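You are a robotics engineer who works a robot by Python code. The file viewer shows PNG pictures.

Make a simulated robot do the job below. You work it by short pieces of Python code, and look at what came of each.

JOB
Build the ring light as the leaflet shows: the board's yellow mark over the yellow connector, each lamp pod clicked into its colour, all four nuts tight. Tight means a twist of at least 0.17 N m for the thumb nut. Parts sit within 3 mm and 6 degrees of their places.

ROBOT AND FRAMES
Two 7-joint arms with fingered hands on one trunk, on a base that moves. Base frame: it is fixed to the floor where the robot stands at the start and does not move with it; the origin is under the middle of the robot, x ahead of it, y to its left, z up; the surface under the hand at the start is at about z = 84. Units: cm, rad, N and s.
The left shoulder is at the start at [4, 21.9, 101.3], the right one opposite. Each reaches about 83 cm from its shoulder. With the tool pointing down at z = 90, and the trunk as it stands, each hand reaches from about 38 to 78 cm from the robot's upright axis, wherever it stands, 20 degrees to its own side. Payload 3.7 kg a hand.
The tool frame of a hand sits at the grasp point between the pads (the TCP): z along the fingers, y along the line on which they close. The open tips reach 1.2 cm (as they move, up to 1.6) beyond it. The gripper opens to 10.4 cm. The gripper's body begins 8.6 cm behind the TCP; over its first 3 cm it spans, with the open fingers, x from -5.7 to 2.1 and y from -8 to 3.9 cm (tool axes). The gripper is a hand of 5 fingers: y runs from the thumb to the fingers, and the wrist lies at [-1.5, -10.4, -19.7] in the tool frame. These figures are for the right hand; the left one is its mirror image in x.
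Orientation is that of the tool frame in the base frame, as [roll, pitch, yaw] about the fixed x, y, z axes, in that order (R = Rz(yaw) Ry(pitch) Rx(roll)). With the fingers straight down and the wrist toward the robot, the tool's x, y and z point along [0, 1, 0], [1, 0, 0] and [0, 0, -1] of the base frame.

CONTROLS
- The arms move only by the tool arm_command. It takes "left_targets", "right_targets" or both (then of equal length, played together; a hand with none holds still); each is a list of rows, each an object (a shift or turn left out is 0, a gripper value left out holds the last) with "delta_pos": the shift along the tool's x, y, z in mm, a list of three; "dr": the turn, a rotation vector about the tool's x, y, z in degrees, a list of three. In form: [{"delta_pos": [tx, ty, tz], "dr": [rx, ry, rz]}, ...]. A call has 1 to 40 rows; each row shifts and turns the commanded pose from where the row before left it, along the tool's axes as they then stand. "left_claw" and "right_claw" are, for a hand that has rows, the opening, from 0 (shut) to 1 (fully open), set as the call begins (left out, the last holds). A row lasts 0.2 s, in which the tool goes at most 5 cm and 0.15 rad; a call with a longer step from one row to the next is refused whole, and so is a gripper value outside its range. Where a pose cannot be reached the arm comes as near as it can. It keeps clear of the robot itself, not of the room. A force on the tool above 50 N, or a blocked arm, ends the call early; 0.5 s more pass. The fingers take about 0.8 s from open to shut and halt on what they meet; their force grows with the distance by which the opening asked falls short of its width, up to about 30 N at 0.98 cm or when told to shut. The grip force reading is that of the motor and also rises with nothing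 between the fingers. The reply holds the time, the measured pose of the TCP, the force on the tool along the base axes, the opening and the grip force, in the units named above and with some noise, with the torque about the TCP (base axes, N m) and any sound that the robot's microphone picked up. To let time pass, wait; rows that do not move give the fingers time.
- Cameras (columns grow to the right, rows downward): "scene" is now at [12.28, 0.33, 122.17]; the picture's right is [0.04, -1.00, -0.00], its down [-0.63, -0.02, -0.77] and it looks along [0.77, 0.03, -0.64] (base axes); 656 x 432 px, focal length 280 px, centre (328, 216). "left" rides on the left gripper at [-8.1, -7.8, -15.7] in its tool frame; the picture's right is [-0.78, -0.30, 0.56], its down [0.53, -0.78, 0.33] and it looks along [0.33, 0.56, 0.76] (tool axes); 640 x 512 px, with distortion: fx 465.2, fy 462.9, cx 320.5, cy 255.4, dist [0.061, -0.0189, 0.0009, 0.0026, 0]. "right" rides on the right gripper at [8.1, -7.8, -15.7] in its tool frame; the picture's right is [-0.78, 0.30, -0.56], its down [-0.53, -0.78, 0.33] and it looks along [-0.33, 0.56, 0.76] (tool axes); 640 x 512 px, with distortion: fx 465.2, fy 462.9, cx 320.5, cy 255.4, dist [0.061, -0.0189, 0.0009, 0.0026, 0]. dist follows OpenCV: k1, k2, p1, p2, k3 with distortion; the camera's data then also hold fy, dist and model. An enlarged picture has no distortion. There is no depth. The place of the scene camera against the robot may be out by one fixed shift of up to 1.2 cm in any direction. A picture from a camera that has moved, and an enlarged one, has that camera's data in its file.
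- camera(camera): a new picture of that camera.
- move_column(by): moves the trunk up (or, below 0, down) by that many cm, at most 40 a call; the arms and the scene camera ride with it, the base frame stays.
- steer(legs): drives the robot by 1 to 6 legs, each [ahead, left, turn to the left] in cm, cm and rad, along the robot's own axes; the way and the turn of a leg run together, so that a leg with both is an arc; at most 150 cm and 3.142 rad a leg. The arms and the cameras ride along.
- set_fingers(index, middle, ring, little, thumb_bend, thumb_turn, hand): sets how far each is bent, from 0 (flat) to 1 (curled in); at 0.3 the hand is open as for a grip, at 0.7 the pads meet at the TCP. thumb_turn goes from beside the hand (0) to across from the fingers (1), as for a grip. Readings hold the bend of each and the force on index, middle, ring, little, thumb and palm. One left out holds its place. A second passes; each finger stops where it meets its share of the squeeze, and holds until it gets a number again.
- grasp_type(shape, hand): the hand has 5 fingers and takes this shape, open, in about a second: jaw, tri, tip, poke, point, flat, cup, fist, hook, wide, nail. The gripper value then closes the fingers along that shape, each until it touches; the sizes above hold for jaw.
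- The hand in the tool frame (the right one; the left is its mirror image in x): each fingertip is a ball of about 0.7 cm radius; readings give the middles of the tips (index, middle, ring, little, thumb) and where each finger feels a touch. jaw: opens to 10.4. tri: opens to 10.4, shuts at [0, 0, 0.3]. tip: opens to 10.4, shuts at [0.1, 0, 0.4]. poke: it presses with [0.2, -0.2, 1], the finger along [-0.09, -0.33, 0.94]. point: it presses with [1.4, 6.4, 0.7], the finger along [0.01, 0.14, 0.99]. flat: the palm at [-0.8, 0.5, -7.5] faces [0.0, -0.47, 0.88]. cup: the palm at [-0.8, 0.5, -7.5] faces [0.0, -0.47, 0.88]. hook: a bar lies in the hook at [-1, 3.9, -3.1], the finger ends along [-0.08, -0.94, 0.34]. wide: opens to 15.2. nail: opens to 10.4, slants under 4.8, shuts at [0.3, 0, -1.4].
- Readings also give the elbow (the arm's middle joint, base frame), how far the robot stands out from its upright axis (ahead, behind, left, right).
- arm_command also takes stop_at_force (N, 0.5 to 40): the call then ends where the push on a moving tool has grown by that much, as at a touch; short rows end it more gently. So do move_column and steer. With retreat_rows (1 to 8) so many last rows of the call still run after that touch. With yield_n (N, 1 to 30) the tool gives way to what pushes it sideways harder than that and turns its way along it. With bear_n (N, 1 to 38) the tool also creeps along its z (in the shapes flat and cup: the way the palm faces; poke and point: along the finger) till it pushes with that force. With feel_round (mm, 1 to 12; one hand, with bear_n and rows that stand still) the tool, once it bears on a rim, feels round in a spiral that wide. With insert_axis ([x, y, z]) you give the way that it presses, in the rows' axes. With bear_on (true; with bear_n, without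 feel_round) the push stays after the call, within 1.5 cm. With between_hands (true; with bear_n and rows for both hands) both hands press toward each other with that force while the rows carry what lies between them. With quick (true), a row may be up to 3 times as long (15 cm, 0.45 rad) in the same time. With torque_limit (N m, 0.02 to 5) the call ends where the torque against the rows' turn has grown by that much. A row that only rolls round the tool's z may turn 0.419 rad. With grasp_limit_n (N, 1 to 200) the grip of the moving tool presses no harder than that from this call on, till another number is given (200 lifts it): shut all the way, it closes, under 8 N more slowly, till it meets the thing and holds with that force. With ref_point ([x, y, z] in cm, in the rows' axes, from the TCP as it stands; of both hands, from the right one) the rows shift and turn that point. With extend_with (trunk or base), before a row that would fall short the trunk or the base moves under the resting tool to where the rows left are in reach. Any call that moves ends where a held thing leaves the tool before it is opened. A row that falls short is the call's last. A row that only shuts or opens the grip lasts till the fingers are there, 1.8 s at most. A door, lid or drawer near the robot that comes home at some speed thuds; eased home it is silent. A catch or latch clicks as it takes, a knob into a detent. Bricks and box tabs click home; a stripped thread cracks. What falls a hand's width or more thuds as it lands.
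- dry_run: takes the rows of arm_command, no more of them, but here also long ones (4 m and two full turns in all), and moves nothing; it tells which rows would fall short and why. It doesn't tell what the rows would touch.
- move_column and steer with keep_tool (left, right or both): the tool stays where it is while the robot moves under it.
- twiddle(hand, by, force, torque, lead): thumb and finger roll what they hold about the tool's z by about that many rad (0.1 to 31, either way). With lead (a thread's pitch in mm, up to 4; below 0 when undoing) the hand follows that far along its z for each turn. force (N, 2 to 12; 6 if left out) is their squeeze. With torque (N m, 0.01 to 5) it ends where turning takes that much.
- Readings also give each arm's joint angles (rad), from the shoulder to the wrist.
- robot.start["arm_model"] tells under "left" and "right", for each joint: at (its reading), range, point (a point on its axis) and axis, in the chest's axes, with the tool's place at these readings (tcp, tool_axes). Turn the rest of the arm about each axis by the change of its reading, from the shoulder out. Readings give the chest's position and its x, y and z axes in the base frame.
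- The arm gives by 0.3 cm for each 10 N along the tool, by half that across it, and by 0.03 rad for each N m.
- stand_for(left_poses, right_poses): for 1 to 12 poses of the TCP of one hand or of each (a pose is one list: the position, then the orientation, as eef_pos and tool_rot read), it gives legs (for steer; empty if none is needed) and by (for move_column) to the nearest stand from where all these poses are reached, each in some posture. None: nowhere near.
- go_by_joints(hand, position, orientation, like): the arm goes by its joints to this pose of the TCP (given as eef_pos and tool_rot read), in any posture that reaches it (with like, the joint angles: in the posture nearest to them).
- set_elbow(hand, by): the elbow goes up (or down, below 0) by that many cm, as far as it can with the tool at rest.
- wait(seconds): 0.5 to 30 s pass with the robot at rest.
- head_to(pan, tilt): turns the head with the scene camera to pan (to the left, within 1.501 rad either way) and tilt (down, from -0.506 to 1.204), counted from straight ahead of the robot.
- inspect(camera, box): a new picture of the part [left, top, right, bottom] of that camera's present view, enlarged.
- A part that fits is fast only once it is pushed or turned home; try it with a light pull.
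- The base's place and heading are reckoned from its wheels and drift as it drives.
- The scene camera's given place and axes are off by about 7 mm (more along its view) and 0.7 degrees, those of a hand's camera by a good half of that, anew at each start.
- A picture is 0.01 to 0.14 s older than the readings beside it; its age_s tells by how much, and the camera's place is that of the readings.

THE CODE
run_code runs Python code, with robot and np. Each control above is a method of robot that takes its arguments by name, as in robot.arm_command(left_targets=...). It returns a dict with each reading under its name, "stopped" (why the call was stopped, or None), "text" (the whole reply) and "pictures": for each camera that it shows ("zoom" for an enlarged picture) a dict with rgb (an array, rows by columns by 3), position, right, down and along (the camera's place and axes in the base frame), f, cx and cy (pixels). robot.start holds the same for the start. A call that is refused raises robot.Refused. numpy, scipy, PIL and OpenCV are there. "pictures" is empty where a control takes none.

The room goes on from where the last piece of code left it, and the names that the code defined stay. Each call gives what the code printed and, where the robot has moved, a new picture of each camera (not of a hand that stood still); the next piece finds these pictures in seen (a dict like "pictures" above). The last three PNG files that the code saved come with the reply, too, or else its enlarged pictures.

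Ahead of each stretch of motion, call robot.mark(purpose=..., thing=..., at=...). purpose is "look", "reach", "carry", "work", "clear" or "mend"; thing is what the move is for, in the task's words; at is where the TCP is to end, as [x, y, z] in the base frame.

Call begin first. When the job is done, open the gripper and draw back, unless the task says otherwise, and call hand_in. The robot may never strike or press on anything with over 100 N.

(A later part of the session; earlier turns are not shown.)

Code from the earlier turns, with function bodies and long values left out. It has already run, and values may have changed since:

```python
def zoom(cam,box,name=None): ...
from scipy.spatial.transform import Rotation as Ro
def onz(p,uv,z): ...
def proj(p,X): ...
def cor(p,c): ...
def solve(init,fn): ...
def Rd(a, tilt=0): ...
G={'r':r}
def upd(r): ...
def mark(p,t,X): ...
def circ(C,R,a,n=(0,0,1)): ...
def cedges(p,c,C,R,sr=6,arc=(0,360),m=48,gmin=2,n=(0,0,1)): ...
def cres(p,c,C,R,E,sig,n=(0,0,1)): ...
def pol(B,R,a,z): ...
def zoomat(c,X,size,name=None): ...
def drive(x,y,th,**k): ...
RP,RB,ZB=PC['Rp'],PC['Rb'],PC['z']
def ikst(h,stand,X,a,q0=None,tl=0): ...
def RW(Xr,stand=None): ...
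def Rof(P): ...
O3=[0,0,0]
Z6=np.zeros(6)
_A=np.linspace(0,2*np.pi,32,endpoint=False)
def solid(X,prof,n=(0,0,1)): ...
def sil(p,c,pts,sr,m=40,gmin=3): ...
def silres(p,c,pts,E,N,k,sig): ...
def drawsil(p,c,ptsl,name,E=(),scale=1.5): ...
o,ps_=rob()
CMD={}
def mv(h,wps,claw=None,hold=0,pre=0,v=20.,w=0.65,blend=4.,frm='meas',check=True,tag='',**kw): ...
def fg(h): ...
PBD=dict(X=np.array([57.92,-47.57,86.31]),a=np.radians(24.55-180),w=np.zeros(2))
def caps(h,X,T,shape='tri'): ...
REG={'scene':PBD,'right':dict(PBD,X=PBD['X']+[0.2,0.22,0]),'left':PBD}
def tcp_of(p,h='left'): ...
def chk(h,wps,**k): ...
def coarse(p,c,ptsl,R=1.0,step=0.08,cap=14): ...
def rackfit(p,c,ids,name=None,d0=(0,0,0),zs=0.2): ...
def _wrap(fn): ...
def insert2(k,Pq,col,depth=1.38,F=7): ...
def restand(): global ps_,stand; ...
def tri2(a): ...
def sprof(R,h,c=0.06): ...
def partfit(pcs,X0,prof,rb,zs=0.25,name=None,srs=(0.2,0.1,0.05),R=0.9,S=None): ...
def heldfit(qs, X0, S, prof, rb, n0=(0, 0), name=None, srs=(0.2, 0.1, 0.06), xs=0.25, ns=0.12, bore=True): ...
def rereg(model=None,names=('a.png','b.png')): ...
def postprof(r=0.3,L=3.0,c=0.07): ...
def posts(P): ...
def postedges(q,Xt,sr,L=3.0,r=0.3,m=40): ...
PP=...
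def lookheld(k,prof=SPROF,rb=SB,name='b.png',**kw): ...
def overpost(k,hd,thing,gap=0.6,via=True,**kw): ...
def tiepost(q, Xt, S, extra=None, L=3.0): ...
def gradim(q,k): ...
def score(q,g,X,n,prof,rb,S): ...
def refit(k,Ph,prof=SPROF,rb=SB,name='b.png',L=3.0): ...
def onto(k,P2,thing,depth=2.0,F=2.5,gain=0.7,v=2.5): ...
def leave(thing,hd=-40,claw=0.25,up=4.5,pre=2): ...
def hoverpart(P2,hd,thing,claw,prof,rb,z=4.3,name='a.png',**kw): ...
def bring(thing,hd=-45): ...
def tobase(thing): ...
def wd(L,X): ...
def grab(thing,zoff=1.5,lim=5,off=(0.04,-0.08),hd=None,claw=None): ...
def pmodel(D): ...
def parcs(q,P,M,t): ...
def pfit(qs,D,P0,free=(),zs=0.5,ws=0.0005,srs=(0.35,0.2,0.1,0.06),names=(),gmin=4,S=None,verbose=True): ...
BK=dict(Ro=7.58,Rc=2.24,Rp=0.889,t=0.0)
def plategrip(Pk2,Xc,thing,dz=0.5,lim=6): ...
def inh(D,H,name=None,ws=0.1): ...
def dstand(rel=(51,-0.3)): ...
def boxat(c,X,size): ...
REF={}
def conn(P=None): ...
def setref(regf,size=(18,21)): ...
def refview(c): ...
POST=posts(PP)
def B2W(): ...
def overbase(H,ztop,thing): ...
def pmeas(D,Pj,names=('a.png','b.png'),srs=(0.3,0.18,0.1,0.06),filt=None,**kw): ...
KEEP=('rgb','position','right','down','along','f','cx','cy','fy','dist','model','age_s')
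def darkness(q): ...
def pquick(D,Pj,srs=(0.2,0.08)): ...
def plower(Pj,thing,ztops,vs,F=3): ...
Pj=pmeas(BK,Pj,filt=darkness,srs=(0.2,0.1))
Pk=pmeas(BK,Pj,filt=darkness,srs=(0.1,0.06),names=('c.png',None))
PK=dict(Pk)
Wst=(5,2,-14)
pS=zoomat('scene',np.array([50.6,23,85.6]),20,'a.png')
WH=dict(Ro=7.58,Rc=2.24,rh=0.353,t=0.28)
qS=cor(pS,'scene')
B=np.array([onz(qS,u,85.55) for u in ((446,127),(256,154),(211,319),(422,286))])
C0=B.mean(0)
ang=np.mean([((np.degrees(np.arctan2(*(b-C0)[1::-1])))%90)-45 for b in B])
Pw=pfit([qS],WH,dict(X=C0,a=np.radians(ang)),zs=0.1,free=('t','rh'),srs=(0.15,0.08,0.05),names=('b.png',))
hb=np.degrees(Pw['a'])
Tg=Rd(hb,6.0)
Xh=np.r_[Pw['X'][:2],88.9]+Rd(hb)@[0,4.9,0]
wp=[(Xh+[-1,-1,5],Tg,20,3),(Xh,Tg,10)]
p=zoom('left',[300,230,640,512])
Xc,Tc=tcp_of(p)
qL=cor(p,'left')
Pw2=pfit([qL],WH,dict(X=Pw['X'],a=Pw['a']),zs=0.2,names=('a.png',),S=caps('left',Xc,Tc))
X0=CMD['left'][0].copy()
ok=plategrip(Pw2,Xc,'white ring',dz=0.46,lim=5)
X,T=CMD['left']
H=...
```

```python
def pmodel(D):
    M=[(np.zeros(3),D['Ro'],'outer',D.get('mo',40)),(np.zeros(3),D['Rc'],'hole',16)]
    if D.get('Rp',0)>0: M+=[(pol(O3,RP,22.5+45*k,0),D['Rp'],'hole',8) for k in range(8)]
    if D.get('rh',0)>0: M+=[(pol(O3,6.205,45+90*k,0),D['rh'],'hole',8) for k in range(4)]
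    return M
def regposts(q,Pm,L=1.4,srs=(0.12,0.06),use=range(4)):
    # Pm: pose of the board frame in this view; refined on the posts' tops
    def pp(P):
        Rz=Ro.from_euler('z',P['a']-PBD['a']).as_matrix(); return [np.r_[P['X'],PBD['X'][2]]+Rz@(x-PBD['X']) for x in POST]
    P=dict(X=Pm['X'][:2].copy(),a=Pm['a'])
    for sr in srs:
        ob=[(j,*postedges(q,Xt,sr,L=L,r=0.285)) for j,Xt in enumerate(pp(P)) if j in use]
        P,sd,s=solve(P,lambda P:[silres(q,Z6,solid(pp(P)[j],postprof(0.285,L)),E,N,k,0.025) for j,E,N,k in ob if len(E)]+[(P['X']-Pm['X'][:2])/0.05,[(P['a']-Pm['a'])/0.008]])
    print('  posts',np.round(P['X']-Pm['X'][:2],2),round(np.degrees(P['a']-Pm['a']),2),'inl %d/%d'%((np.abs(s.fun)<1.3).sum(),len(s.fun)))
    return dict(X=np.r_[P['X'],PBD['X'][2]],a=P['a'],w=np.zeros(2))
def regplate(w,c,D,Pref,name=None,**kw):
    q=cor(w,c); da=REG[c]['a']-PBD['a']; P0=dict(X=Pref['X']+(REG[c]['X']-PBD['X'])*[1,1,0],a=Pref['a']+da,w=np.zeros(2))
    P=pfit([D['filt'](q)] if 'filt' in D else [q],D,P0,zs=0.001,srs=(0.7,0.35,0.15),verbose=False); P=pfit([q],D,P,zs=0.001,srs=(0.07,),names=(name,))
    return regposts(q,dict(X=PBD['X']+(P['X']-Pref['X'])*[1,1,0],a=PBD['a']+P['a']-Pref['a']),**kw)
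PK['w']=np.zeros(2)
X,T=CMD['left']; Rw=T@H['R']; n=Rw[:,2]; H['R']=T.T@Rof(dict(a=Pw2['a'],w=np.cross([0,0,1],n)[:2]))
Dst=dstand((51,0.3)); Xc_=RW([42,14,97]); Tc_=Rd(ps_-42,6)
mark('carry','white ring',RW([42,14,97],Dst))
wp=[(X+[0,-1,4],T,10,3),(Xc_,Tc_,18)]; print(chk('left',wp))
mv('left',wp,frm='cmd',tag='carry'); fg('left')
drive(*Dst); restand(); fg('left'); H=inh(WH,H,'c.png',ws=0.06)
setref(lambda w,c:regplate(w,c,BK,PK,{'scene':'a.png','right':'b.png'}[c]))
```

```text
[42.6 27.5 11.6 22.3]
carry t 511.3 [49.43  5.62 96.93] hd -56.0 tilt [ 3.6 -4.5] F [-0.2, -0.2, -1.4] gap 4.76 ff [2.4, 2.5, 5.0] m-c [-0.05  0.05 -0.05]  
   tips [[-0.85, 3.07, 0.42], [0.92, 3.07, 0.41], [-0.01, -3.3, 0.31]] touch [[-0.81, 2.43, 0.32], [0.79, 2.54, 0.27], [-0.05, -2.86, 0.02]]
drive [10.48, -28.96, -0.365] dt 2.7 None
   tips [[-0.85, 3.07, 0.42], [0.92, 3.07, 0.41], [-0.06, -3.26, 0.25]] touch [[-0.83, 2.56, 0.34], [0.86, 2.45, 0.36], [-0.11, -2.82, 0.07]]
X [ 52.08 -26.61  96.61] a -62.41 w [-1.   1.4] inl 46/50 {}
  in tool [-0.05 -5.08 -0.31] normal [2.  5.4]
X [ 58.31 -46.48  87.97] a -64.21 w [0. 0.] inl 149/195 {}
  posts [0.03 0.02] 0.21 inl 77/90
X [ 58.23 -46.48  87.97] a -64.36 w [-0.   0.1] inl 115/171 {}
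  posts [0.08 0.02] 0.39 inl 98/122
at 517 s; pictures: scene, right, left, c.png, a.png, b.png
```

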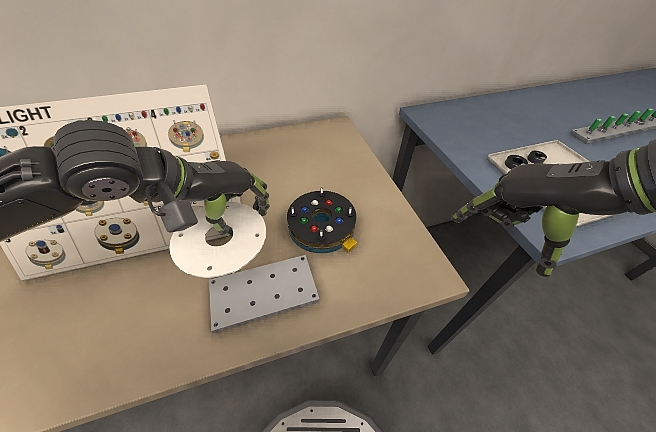

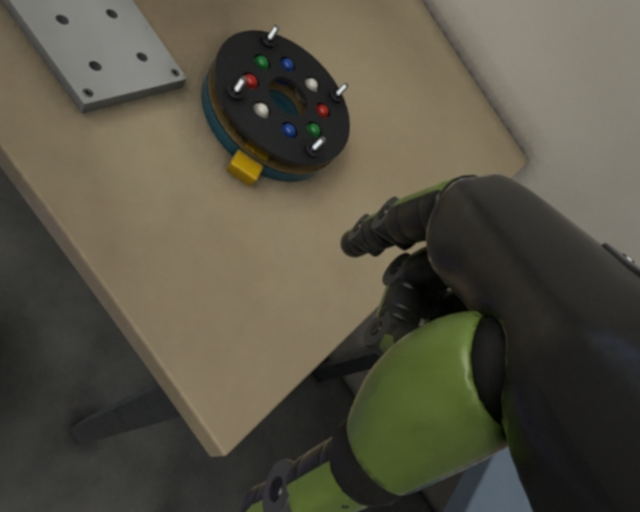

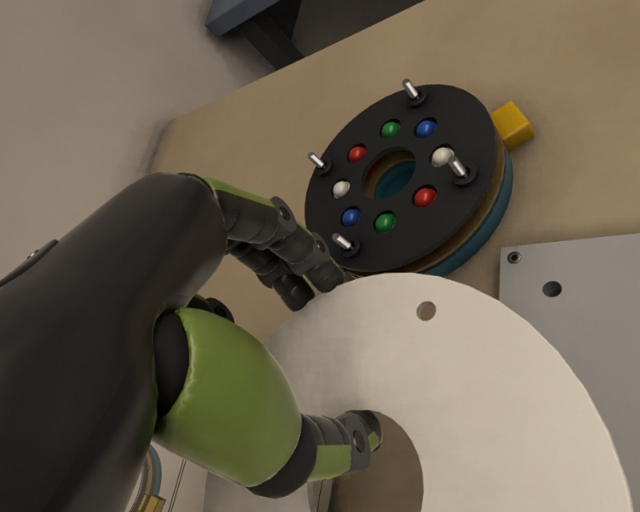

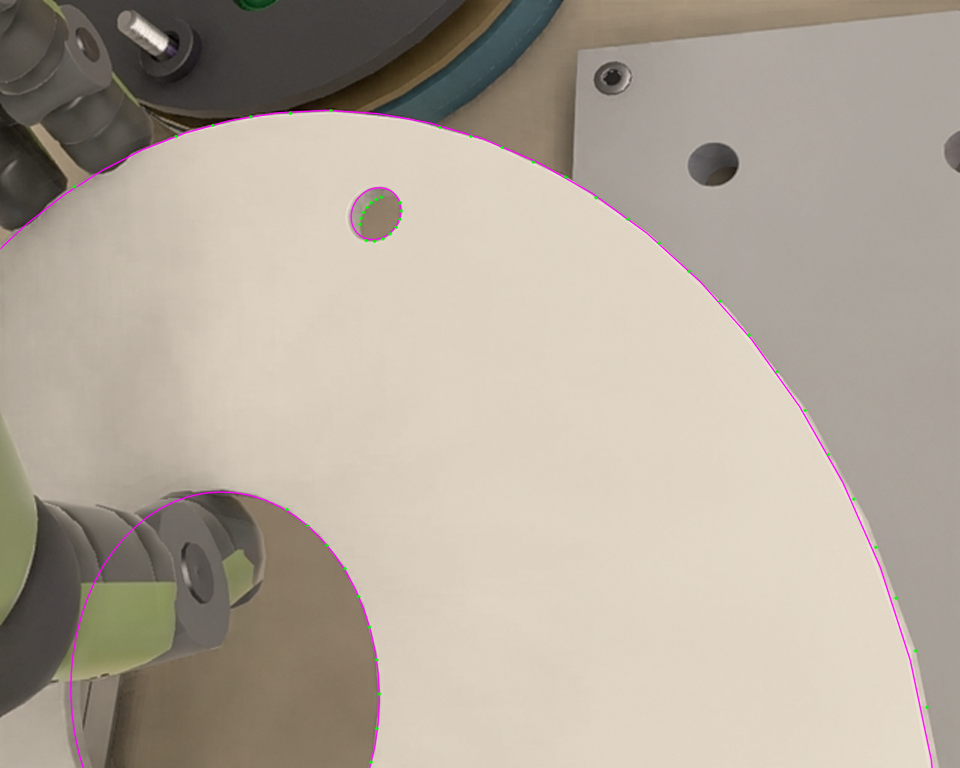

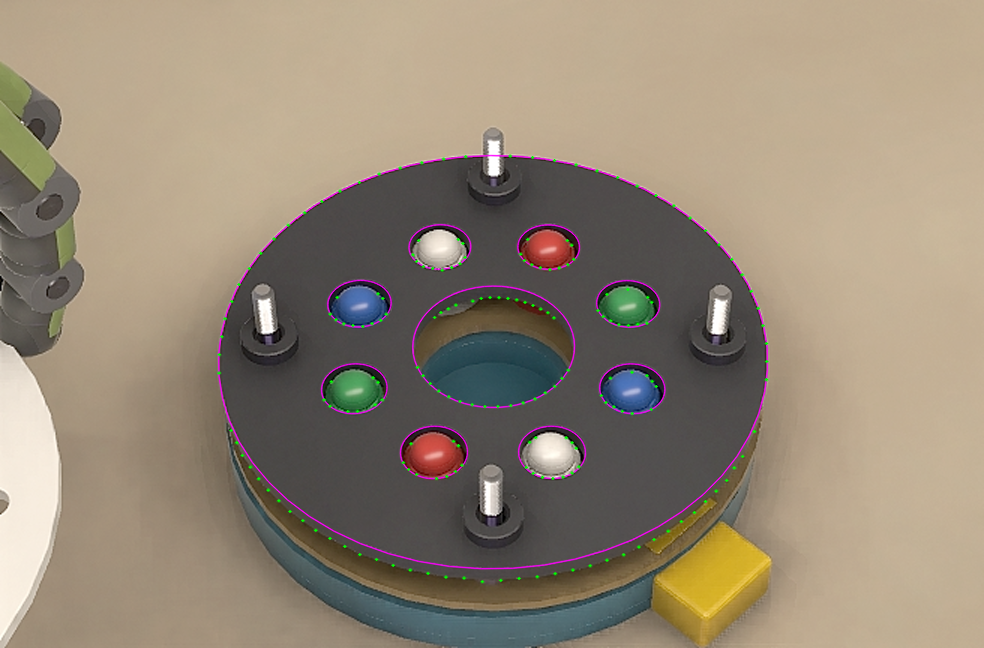

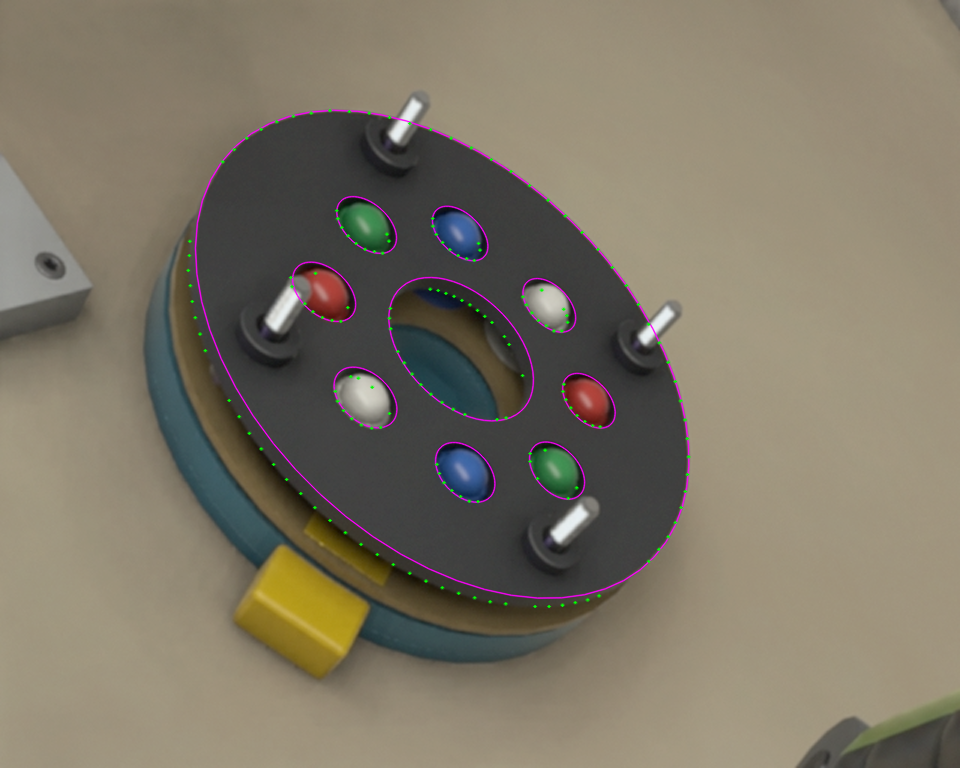

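```python
for c in REF: REF[c]['q']={k:v for k,v in REF[c]['q'].items() if k in KEEP}
Pj=overbase(H,91.05,'white ring'); Pj=pmeas(WH,Pj,srs=(0.3,0.15,0.08))
```

```text
[ 60.6 -51.   91.2] -64.60433519467874
over t 520.4 [ 60.69 -50.98  91.54] hd -64.4 tilt [ 4.2 -4.1] F [0.5, -0.3, -0.3] gap 4.69 ff [2.7, 2.1, 4.9] m-c [0.06 0.04 0.23]  
   tips [[-0.85, 3.07, 0.42], [0.93, 3.19, 0.46], [0.02, -3.3, 0.33]] touch [[-0.85, 2.48, 0.39], [0.86, 2.5, 0.39], [0.0, -2.72, -0.03]]
  ref scene cc 0.999 shift cm [-0.07 -0.03]  ref right cc 0.999 shift cm [-0.029 -0.062]
X [ 57.89 -47.47  91.31] a -65.17 w [2.3 0.8] inl 27/55 {}
X [ 57.92 -47.46  91.3 ] a -65.01 w [2.1 1.3] inl 33/62 {}
  offset [-0.01  0.05  1.17] angle 0.57
at 520 s; pictures: scene, left, a.png, b.png
```

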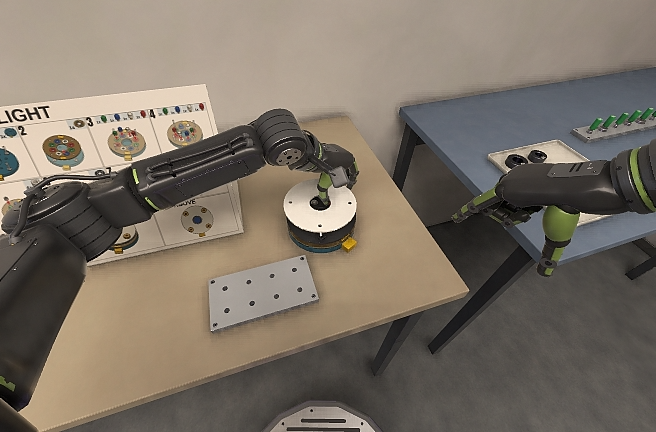

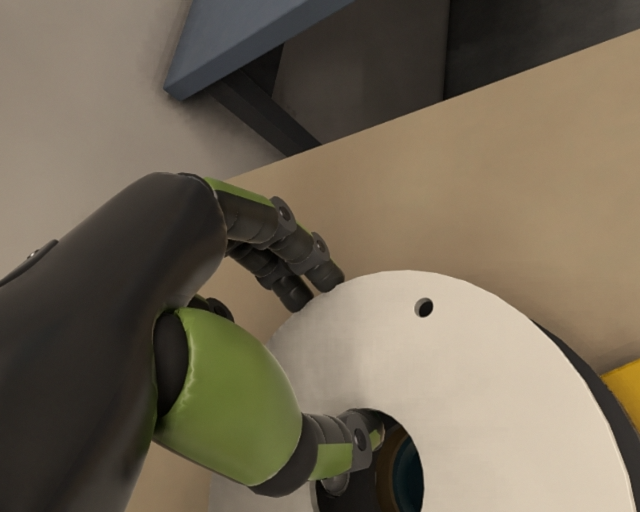

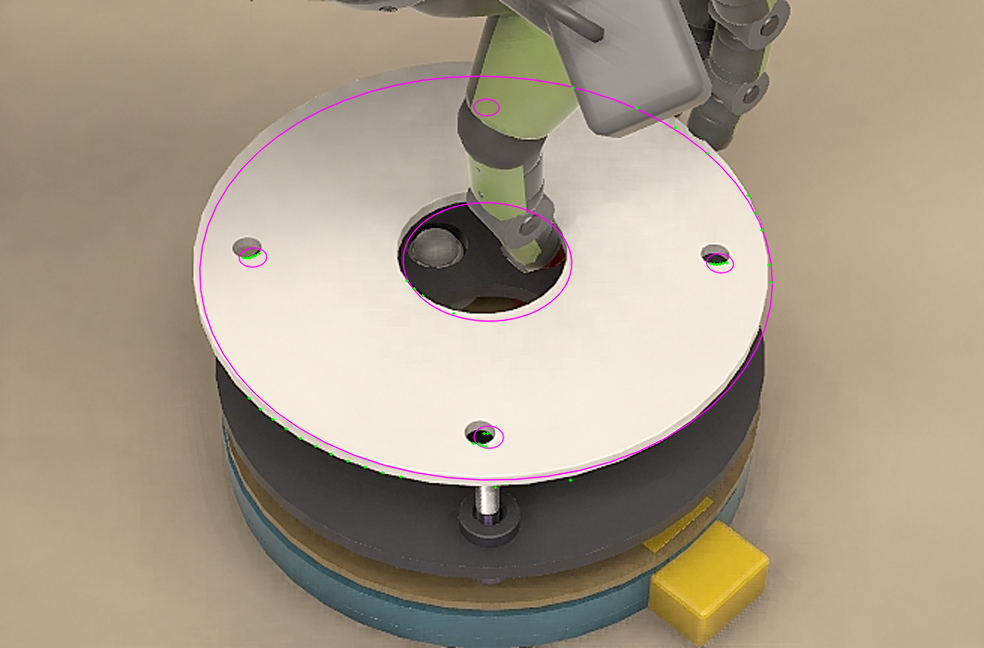

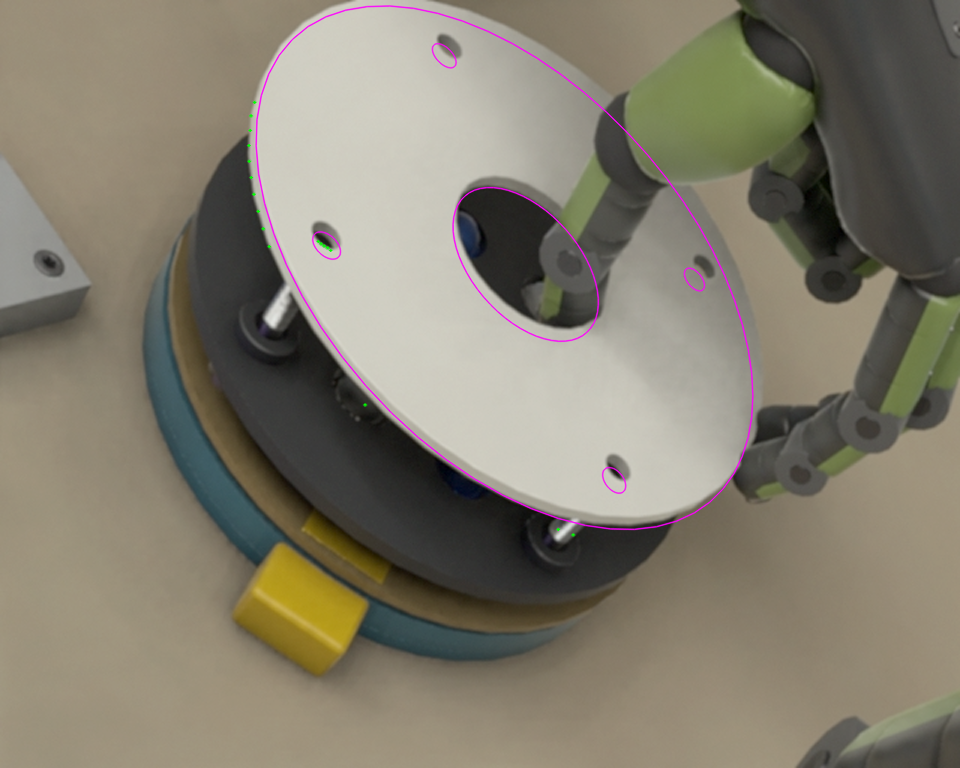

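```python
qa,qb=G['qs']
def holeinit(obs,P0):
    hs=lambda P:[P['X']+Rof(P)@pol(O3,6.205,45+90*k,0) for k in range(4)]
    idx=[int(np.argmin([np.linalg.norm(proj(q,h)[0]-u) for h in hs(P0)])) for q,u in obs]
    P,sd,s=solve(dict(X=P0['X'].copy(),a=P0['a'],w=np.zeros(2)),lambda P:[proj(q,hs(P)[k])[0]-u for (q,u),k in zip(obs,idx)]); print(np.round(s.fun,1)); return P
Pj=holeinit([(qa,np.array(u)/1.5) for u in ((247,247),(715,255),(480,432))]+[(qb,np.array(u)/1.5) for u in ((448,45),(323,233),(618,467),(703,267))],Pj); print(Pj['X']-PP['X'],np.degrees(Pj['a']-PP['a']),np.degrees(Pj['w']))
Pj=pmeas(WH,Pj,srs=(0.15,0.08))
```

```text
[-0.2  1.5  0.5  0.6 -0.5  1.1  0.7 -0.4  1.8 -0.3  0.  -0.1  0.4 -0.2]
[0.038 0.191 1.485] 89.81015771057017 [1.045 0.085]
  ref scene cc 0.999 shift cm [-0.063 -0.027]  ref right cc 0.996 shift cm [-0.029 -0.057]
X [ 58.04 -47.35  91.54] a -65.58 w [ 1.2 -0.3] inl 188/266 {}
X [ 58.04 -47.35  91.54] a -65.58 w [ 1.2 -0.3] inl 189/263 {}
  offset [0.12 0.16 1.42] angle 0.00
at 522 s; pictures: a.png, b.png
```

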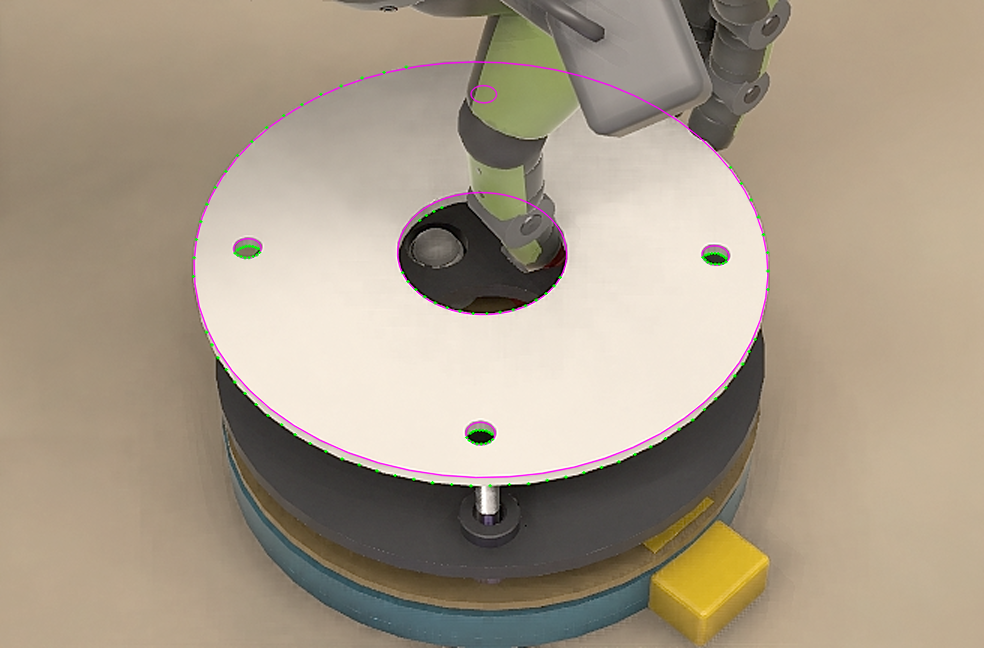

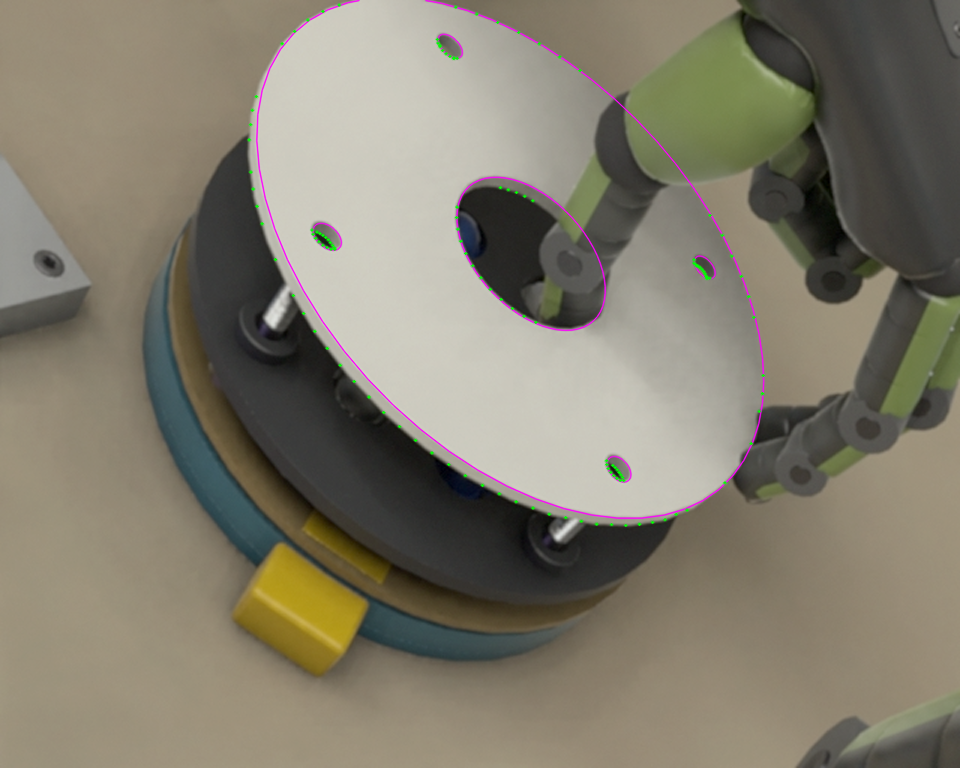

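```python
Pj,r=plower(Pj,'white ring',(90.7,89.7),(2.0,1.5))
Pj=pmeas(WH,Pj,srs=(0.25,0.12,0.07))
```

```text
lower t 524.3 [ 60.7  -51.01  89.75] hd -64.4 tilt [ 3.9 -4.8] F [0.8, 0.7, -1.0] gap 4.69 ff [2.6, 2.1, 4.9] m-c [0.13 0.12 0.13]  
   tips [[-0.85, 3.07, 0.42], [0.93, 3.19, 0.46], [0.02, -3.3, 0.33]] touch [[-0.77, 2.59, 0.41], [0.94, 2.54, 0.41], [-0.08, -2.74, -0.02]]
  ref scene cc 0.999 shift cm [-0.065 -0.029]  ref right cc 0.996 shift cm [-0.03  -0.058]
X [ 58.02 -47.47  89.68] a -65.50 w [0.4 0.1] inl 174/250 {}
X [ 58.02 -47.47  89.67] a -65.51 w [0.4 0.1] inl 174/250 {}
  offset [ 0.09  0.03 -0.45] angle 0.08
at 524 s; pictures: scene, left, a.png, b.png
```

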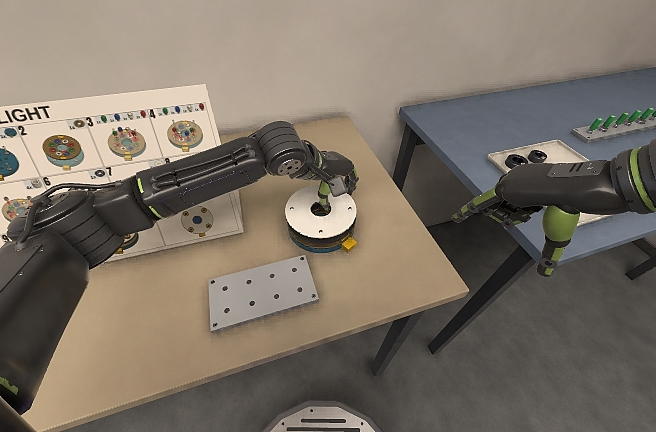

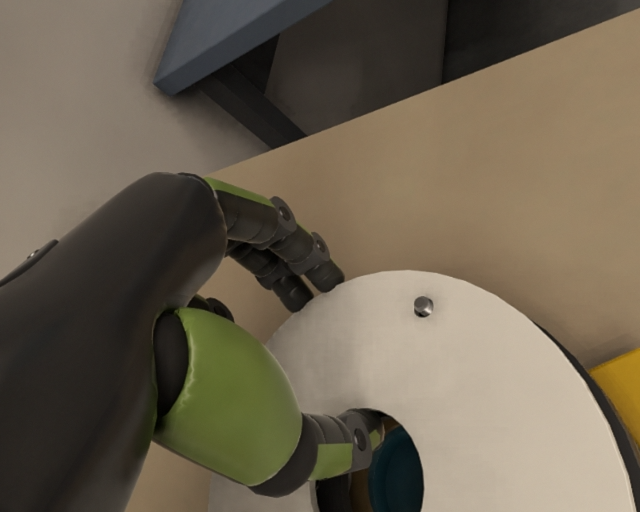

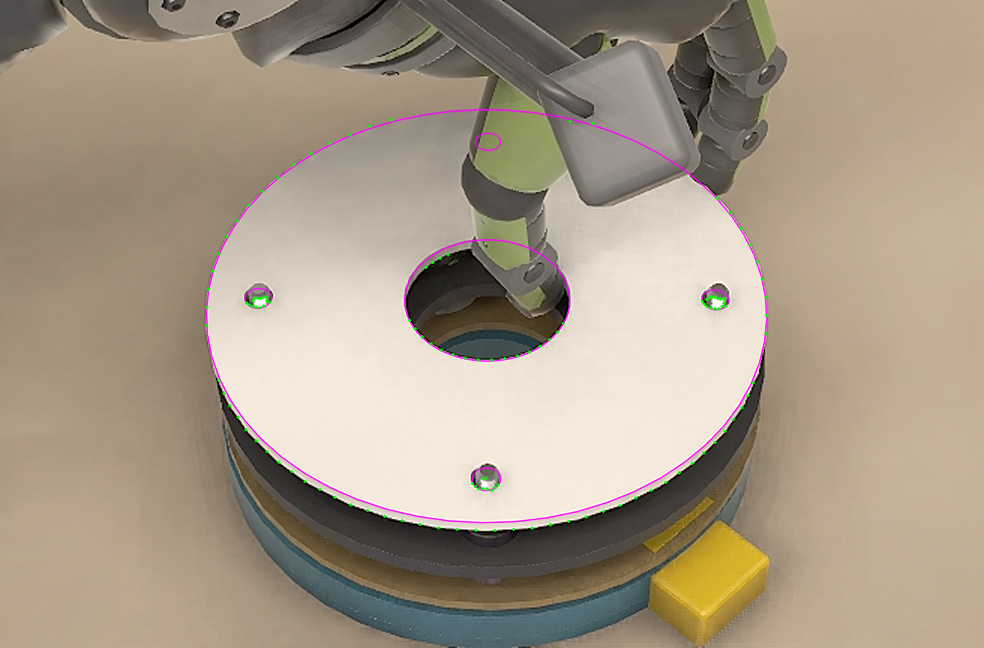

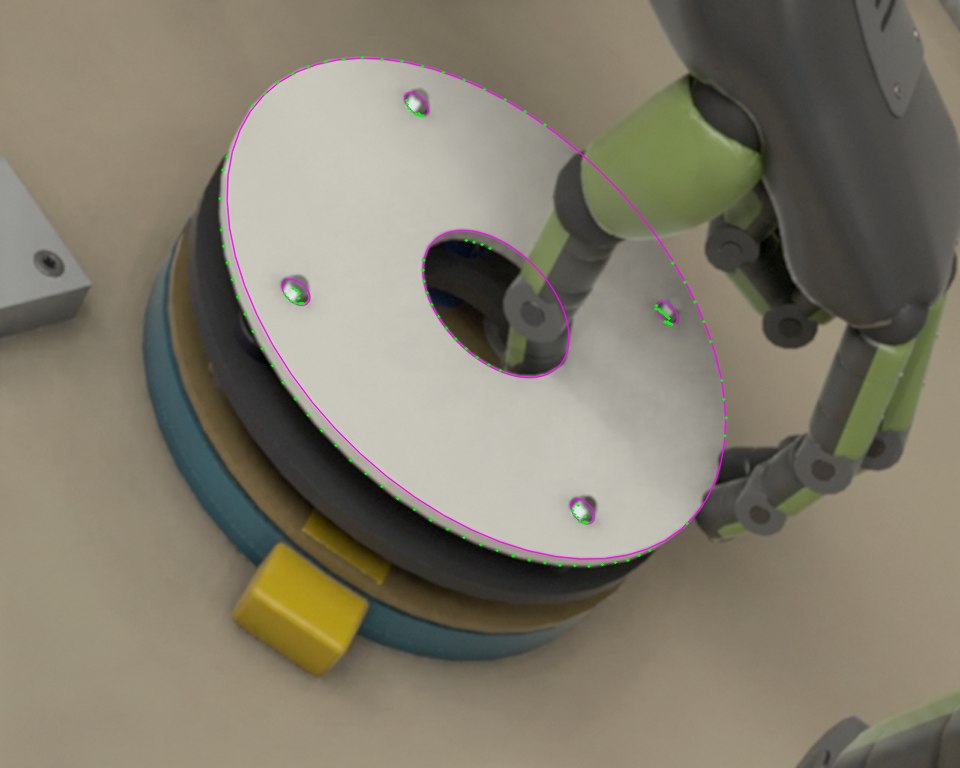

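```python
X,T=CMD['left']; dz=Pj['X'][2]-88.7; mark('carry','white ring',X-[0,0,dz])
r=mv('left',[(X-[0.05,0,dz],T,2.0)],frm='cmd',check=False,stop_at_force=3.5,tag='seat'); fg('left')
Pj=dict(Pj,X=Pj['X']+[0,0,CMD['left'][0][2]-X[2]]); Pj=pmeas(WH,Pj,srs=(0.2,0.1),names=())
if Pj['X'][2]<88.95:
    leave('white ring',hd=-15,claw=0.56,up=5,pre=2)
    Pw=pmeas(WH,dict(Pj,X=np.r_[Pj['X'][:2],88.72],w=np.zeros(2)),srs=(0.2,0.1)); PW=dict(Pw)
    zoomat('right',REG['right']['X']+[-6,-3,2],8,'c.png')
```

```text
seat t 525.5 [ 60.53 -50.87  88.75] hd -64.4 tilt [ 3.9 -4.8] F [0.6, -1.0, 1.2] gap 4.7 ff [2.7, 2.5, 5.0] m-c [0.01 0.18 0.08]  
   tips [[-0.94, 3.07, 0.48], [0.98, 3.11, 0.39], [-0.05, -3.18, 0.32]] touch [[-0.79, 2.5, 0.41], [0.8, 2.59, 0.45], [0.03, -2.75, 0.1]]
  ref scene cc 0.999 shift cm [-0.062 -0.037]  ref right cc 0.998 shift cm [-0.022 -0.052]
X [ 57.9  -47.43  88.84] a -65.55 w [0.5 0.1] inl 201/256 {}
X [ 57.9  -47.43  88.85] a -65.56 w [0.5 0.1] inl 179/249 {}
  offset [-0.03  0.08 -1.28] angle 0.02
up t 530.1 [ 55.88 -30.28  99.05] hd -36.3 tilt [ 0.1 -0.4] F [-0.2, 0.2, 0.1] gap 5.77 ff [0.0, 0.0, 0.1] m-c [-0.09  0.01  0.04]  
  ref scene cc 0.999 shift cm [-0.026  0.106]  ref right cc 0.998 shift cm [-0.01  -0.013]
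X [ 57.85 -47.44  88.83] a -65.57 w [0.1 0. ] inl 249/327 {}
X [ 57.85 -47.43  88.83] a -65.56 w [0.1 0. ] inl 224/324 {}
  offset [-0.07  0.07 -1.3 ] angle 0.03
at 532 s; pictures: scene, left, a.png, b.png, c.png
```

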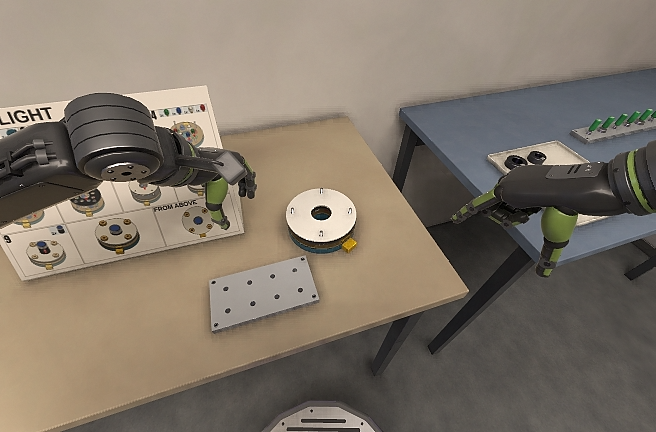

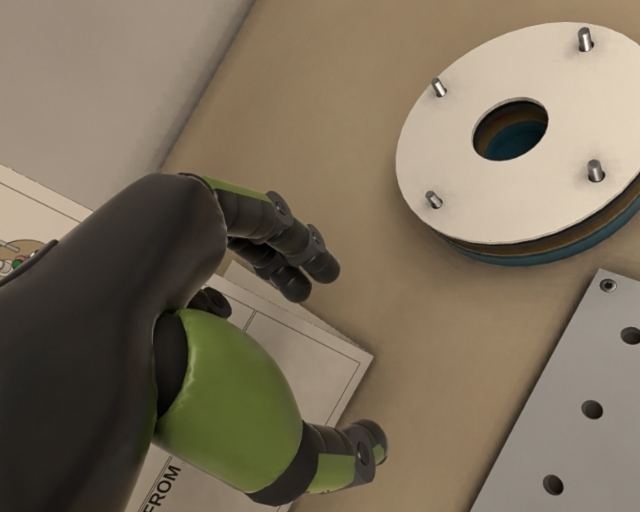

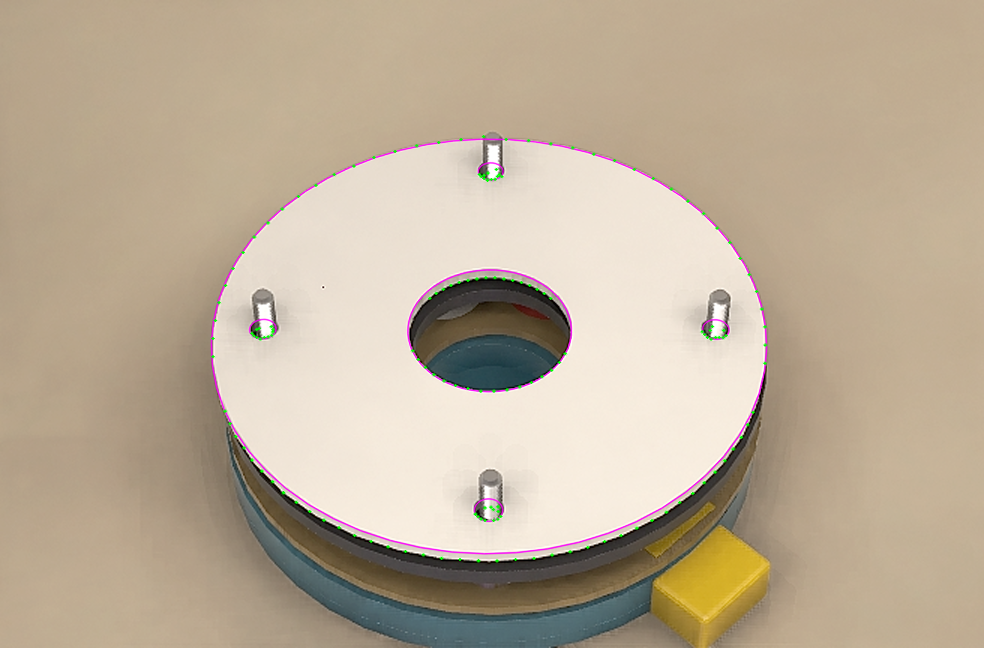

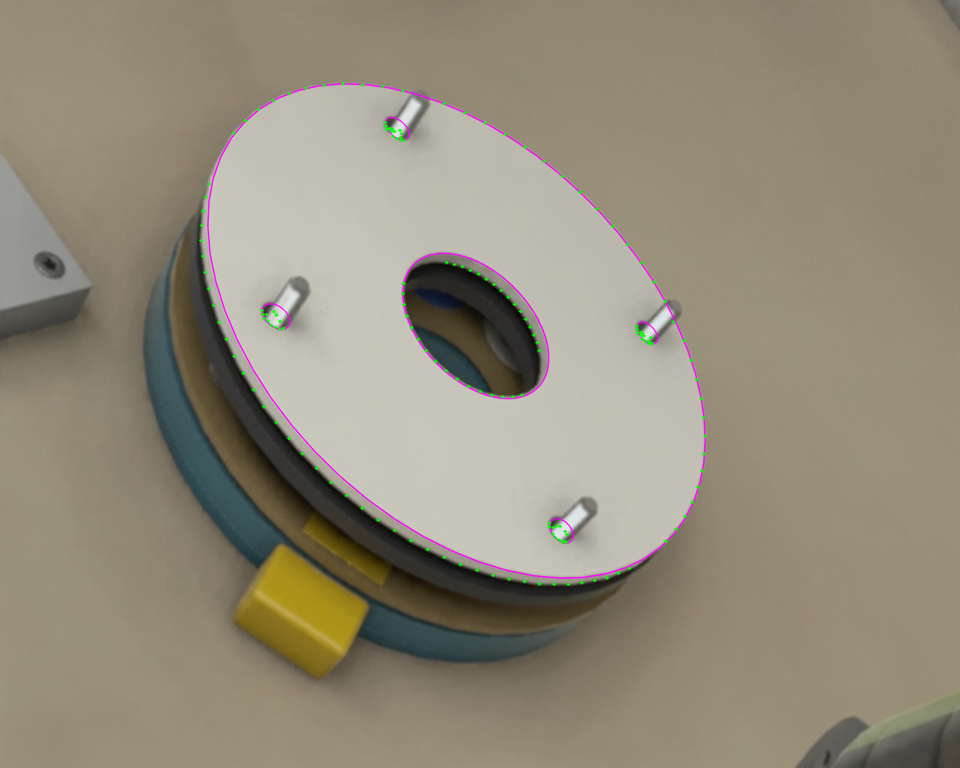

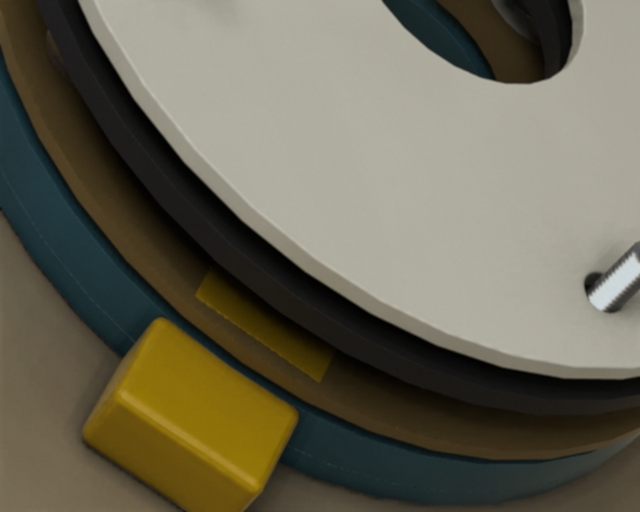

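```python
PW['w']=np.zeros(2)
drift=(REG['scene']['X']+REG['right']['X'])/2-PBD['X']; print(drift)
Tst=(25.5,12.5,0.5)
mark('reach','thumb nut',RW([43,15,99],Tst))
r=upd(robot.grasp_type(shape='tip',hand='left')); print(r['left_fingertips'],r['left_finger_gap'])
drive(*Tst); restand()
pS=zoomat('scene',np.array([92,27,85.]),12,'a.png'); pL=zoomat('left',np.array([90,24.5,85.]),6,'b.png')
for st in [(28,14,-10,114.5),(29,12,-6,114.5),(28,18,-12,114.5)]:
    print(st,[(a,round(o[2],2) if o[1]<0.15 else None) for a in (-75,-65,-55) for o in [ikst('left',st,np.r_[96.5,29.5,85.8],a)]])
```

```text
[0.443 1.043 0.   ]
[[-0.08, 5.81, 0.21], [0.88, -0.35, -4.23], [2.5, -0.77, -5.63], [3.63, -0.94, -6.13], [-0.06, -5.96, 0.19]] 9.74
drive [25.01, 11.13, 0.008] dt 10.7 None
(28, 14, -10, 114.5) [(-75, np.float64(0.38)), (-65, np.float64(0.66)), (-55, np.float64(0.84))]
(29, 12, -6, 114.5) [(-75, np.float64(0.11)), (-65, np.float64(0.58)), (-55, np.float64(0.78))]
(28, 18, -12, 114.5) [(-75, np.float64(0.54)), (-65, np.float64(0.76)), (-55, np.float64(0.91))]
at 544 s; pictures: scene, right, left, a.png, b.png
```

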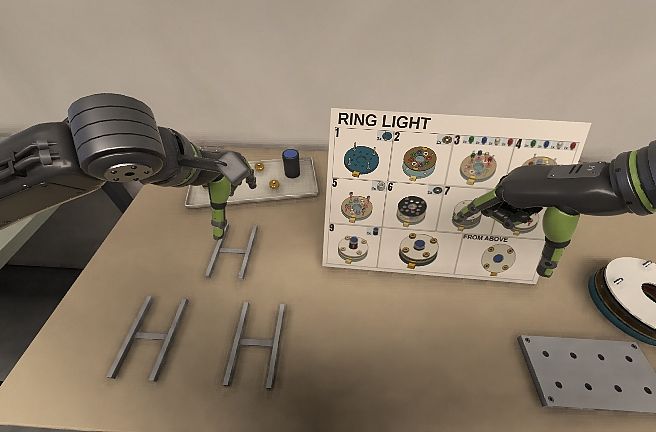

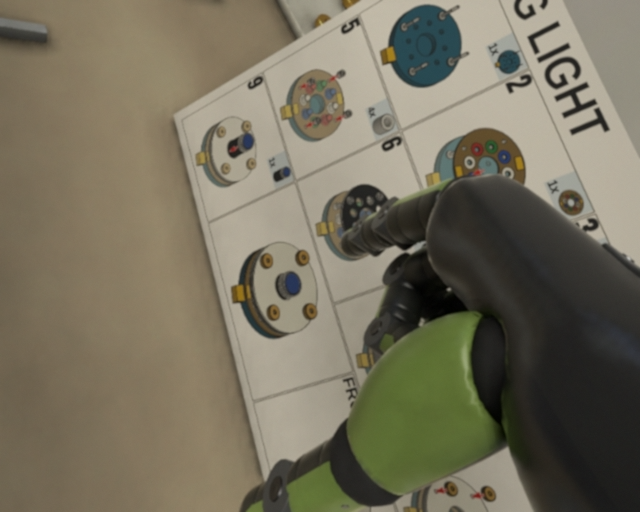

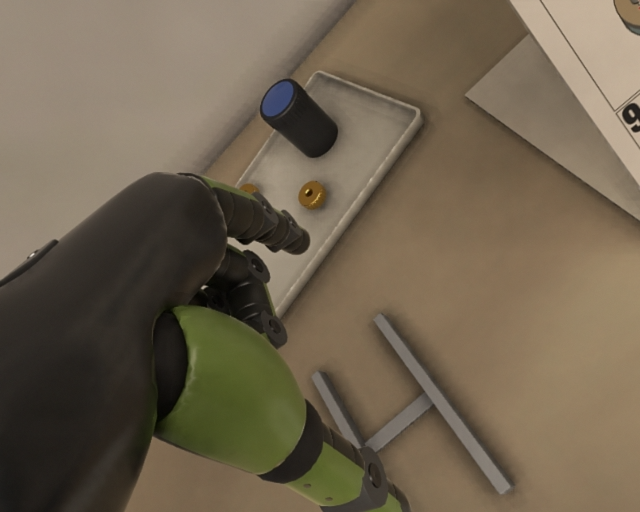

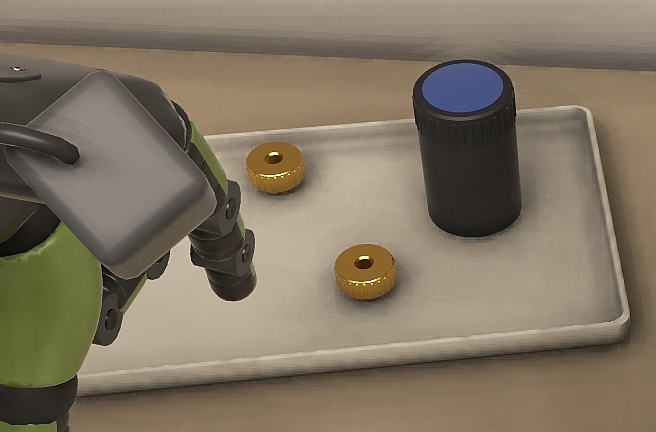

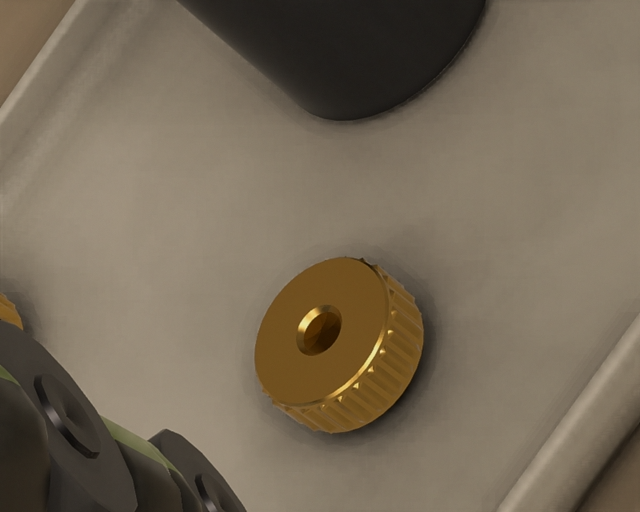

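```python
qS,qL=cor(pS,'scene'),cor(pL,'left'); Xt=tri2([(qS,(364,262)),(qL,(319,330))]); print(Xt)
def nprof(R,h,c=0.06): return [(R-0.03,0),(R,0.06),(R,h-0.16),(R-c-0.02,h)]
P=dict(X=Xt[0].copy(),R=1.25,h=0.9,rb=0.4)
for sr in (0.15,0.08,0.05):
    f=lambda P:solid(P['X']-[0,0,P['h']],nprof(P['R'],P['h']))
    ob=[(q,*sil(q,Z6,f(P),sr,m=60,gmin=2)) for q in (qS,qL)]; Eb=cedges(qL,Z6,P['X'],P['rb'],sr=5,m=24)
    P,sd,s=solve(P,lambda P:[silres(q,Z6,f(P),E,N,k,0.025) for q,E,N,k in ob]+[cres(qL,Z6,P['X'],P['rb'],Eb,0.02)])
print(P,sd); drawsil(qL,Z6,[f(P),circ(P['X'],P['rb'],_A)],'b.png',np.r_[ob[1][1],Eb]); PN=P
print('knob foot',onz(qS,(473,207),84.0),'nut0',onz(qS,(274,158),P['X'][2]))
```

```text
(array([89.973, 25.383, 84.178]), [array([-0.03,  0.08]), array([-0.04, -0.07])])
{'X': array([90.358, 25.472, 83.698]), 'R': np.float64(1.3511852593416214), 'h': np.float64(0.7646096516781493), 'rb': np.float64(0.4466685220176182)} {'X': array([0.063, 0.012, 0.061]), 'R': np.float64(0.005565036150435167), 'h': np.float64(0.01298436461648255), 'rb': np.float64(0.004280242754437362)}
knob foot [94.138 21.045 84.   ] nut0 [97.652 30.786 83.698]
at 544 s; pictures: b.png
```

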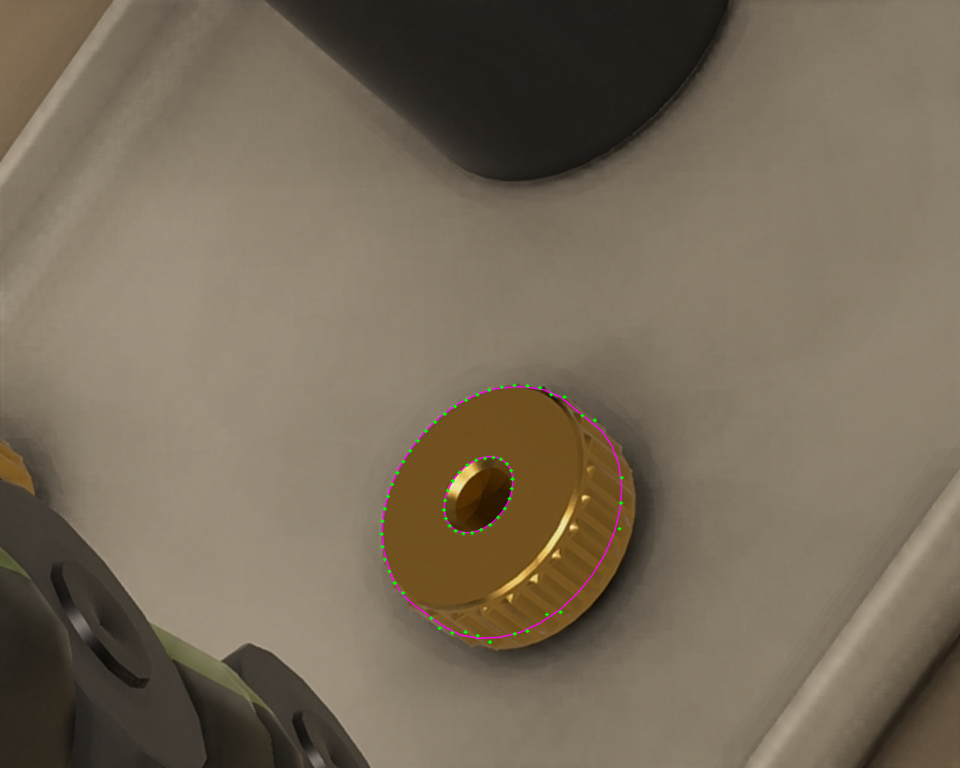

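```python
X0=onz(qL,(319,330),85.5)
P=dict(X=X0[:2].copy(),R=1.3,h=1.05,rb=0.42)
f=lambda P:solid(np.r_[P['X'],85.5-P['h']],nprof(P['R'],P['h']))
for sr in (0.12,0.07,0.04):
    E,N,k=sil(qL,Z6,f(P),sr,m=70,gmin=2); Eb=cedges(qL,Z6,np.r_[P['X'],85.5],P['rb'],sr=5,m=24)
    P,sd,s=solve(P,lambda P:[silres(qL,Z6,f(P),E,N,k,0.025),cres(qL,Z6,np.r_[P['X'],85.5],P['rb'],Eb,0.02)])
print(P); drawsil(qL,Z6,[f(P),circ(np.r_[P['X'],85.5],P['rb'],_A)],'b.png',np.r_[E,Eb]); PN=P
print(onz(qS,(364,262),85.5),onz(qS,(274,158),85.5))
```

```text
{'X': array([88.495, 25.201]), 'R': np.float64(1.2830274322089315), 'h': np.float64(0.9672356028666468), 'rb': np.float64(0.42074150188808407)}
[88.643 24.985 85.5  ] [95.427 30.068 85.5  ]
at 544 s; pictures: b.png
```

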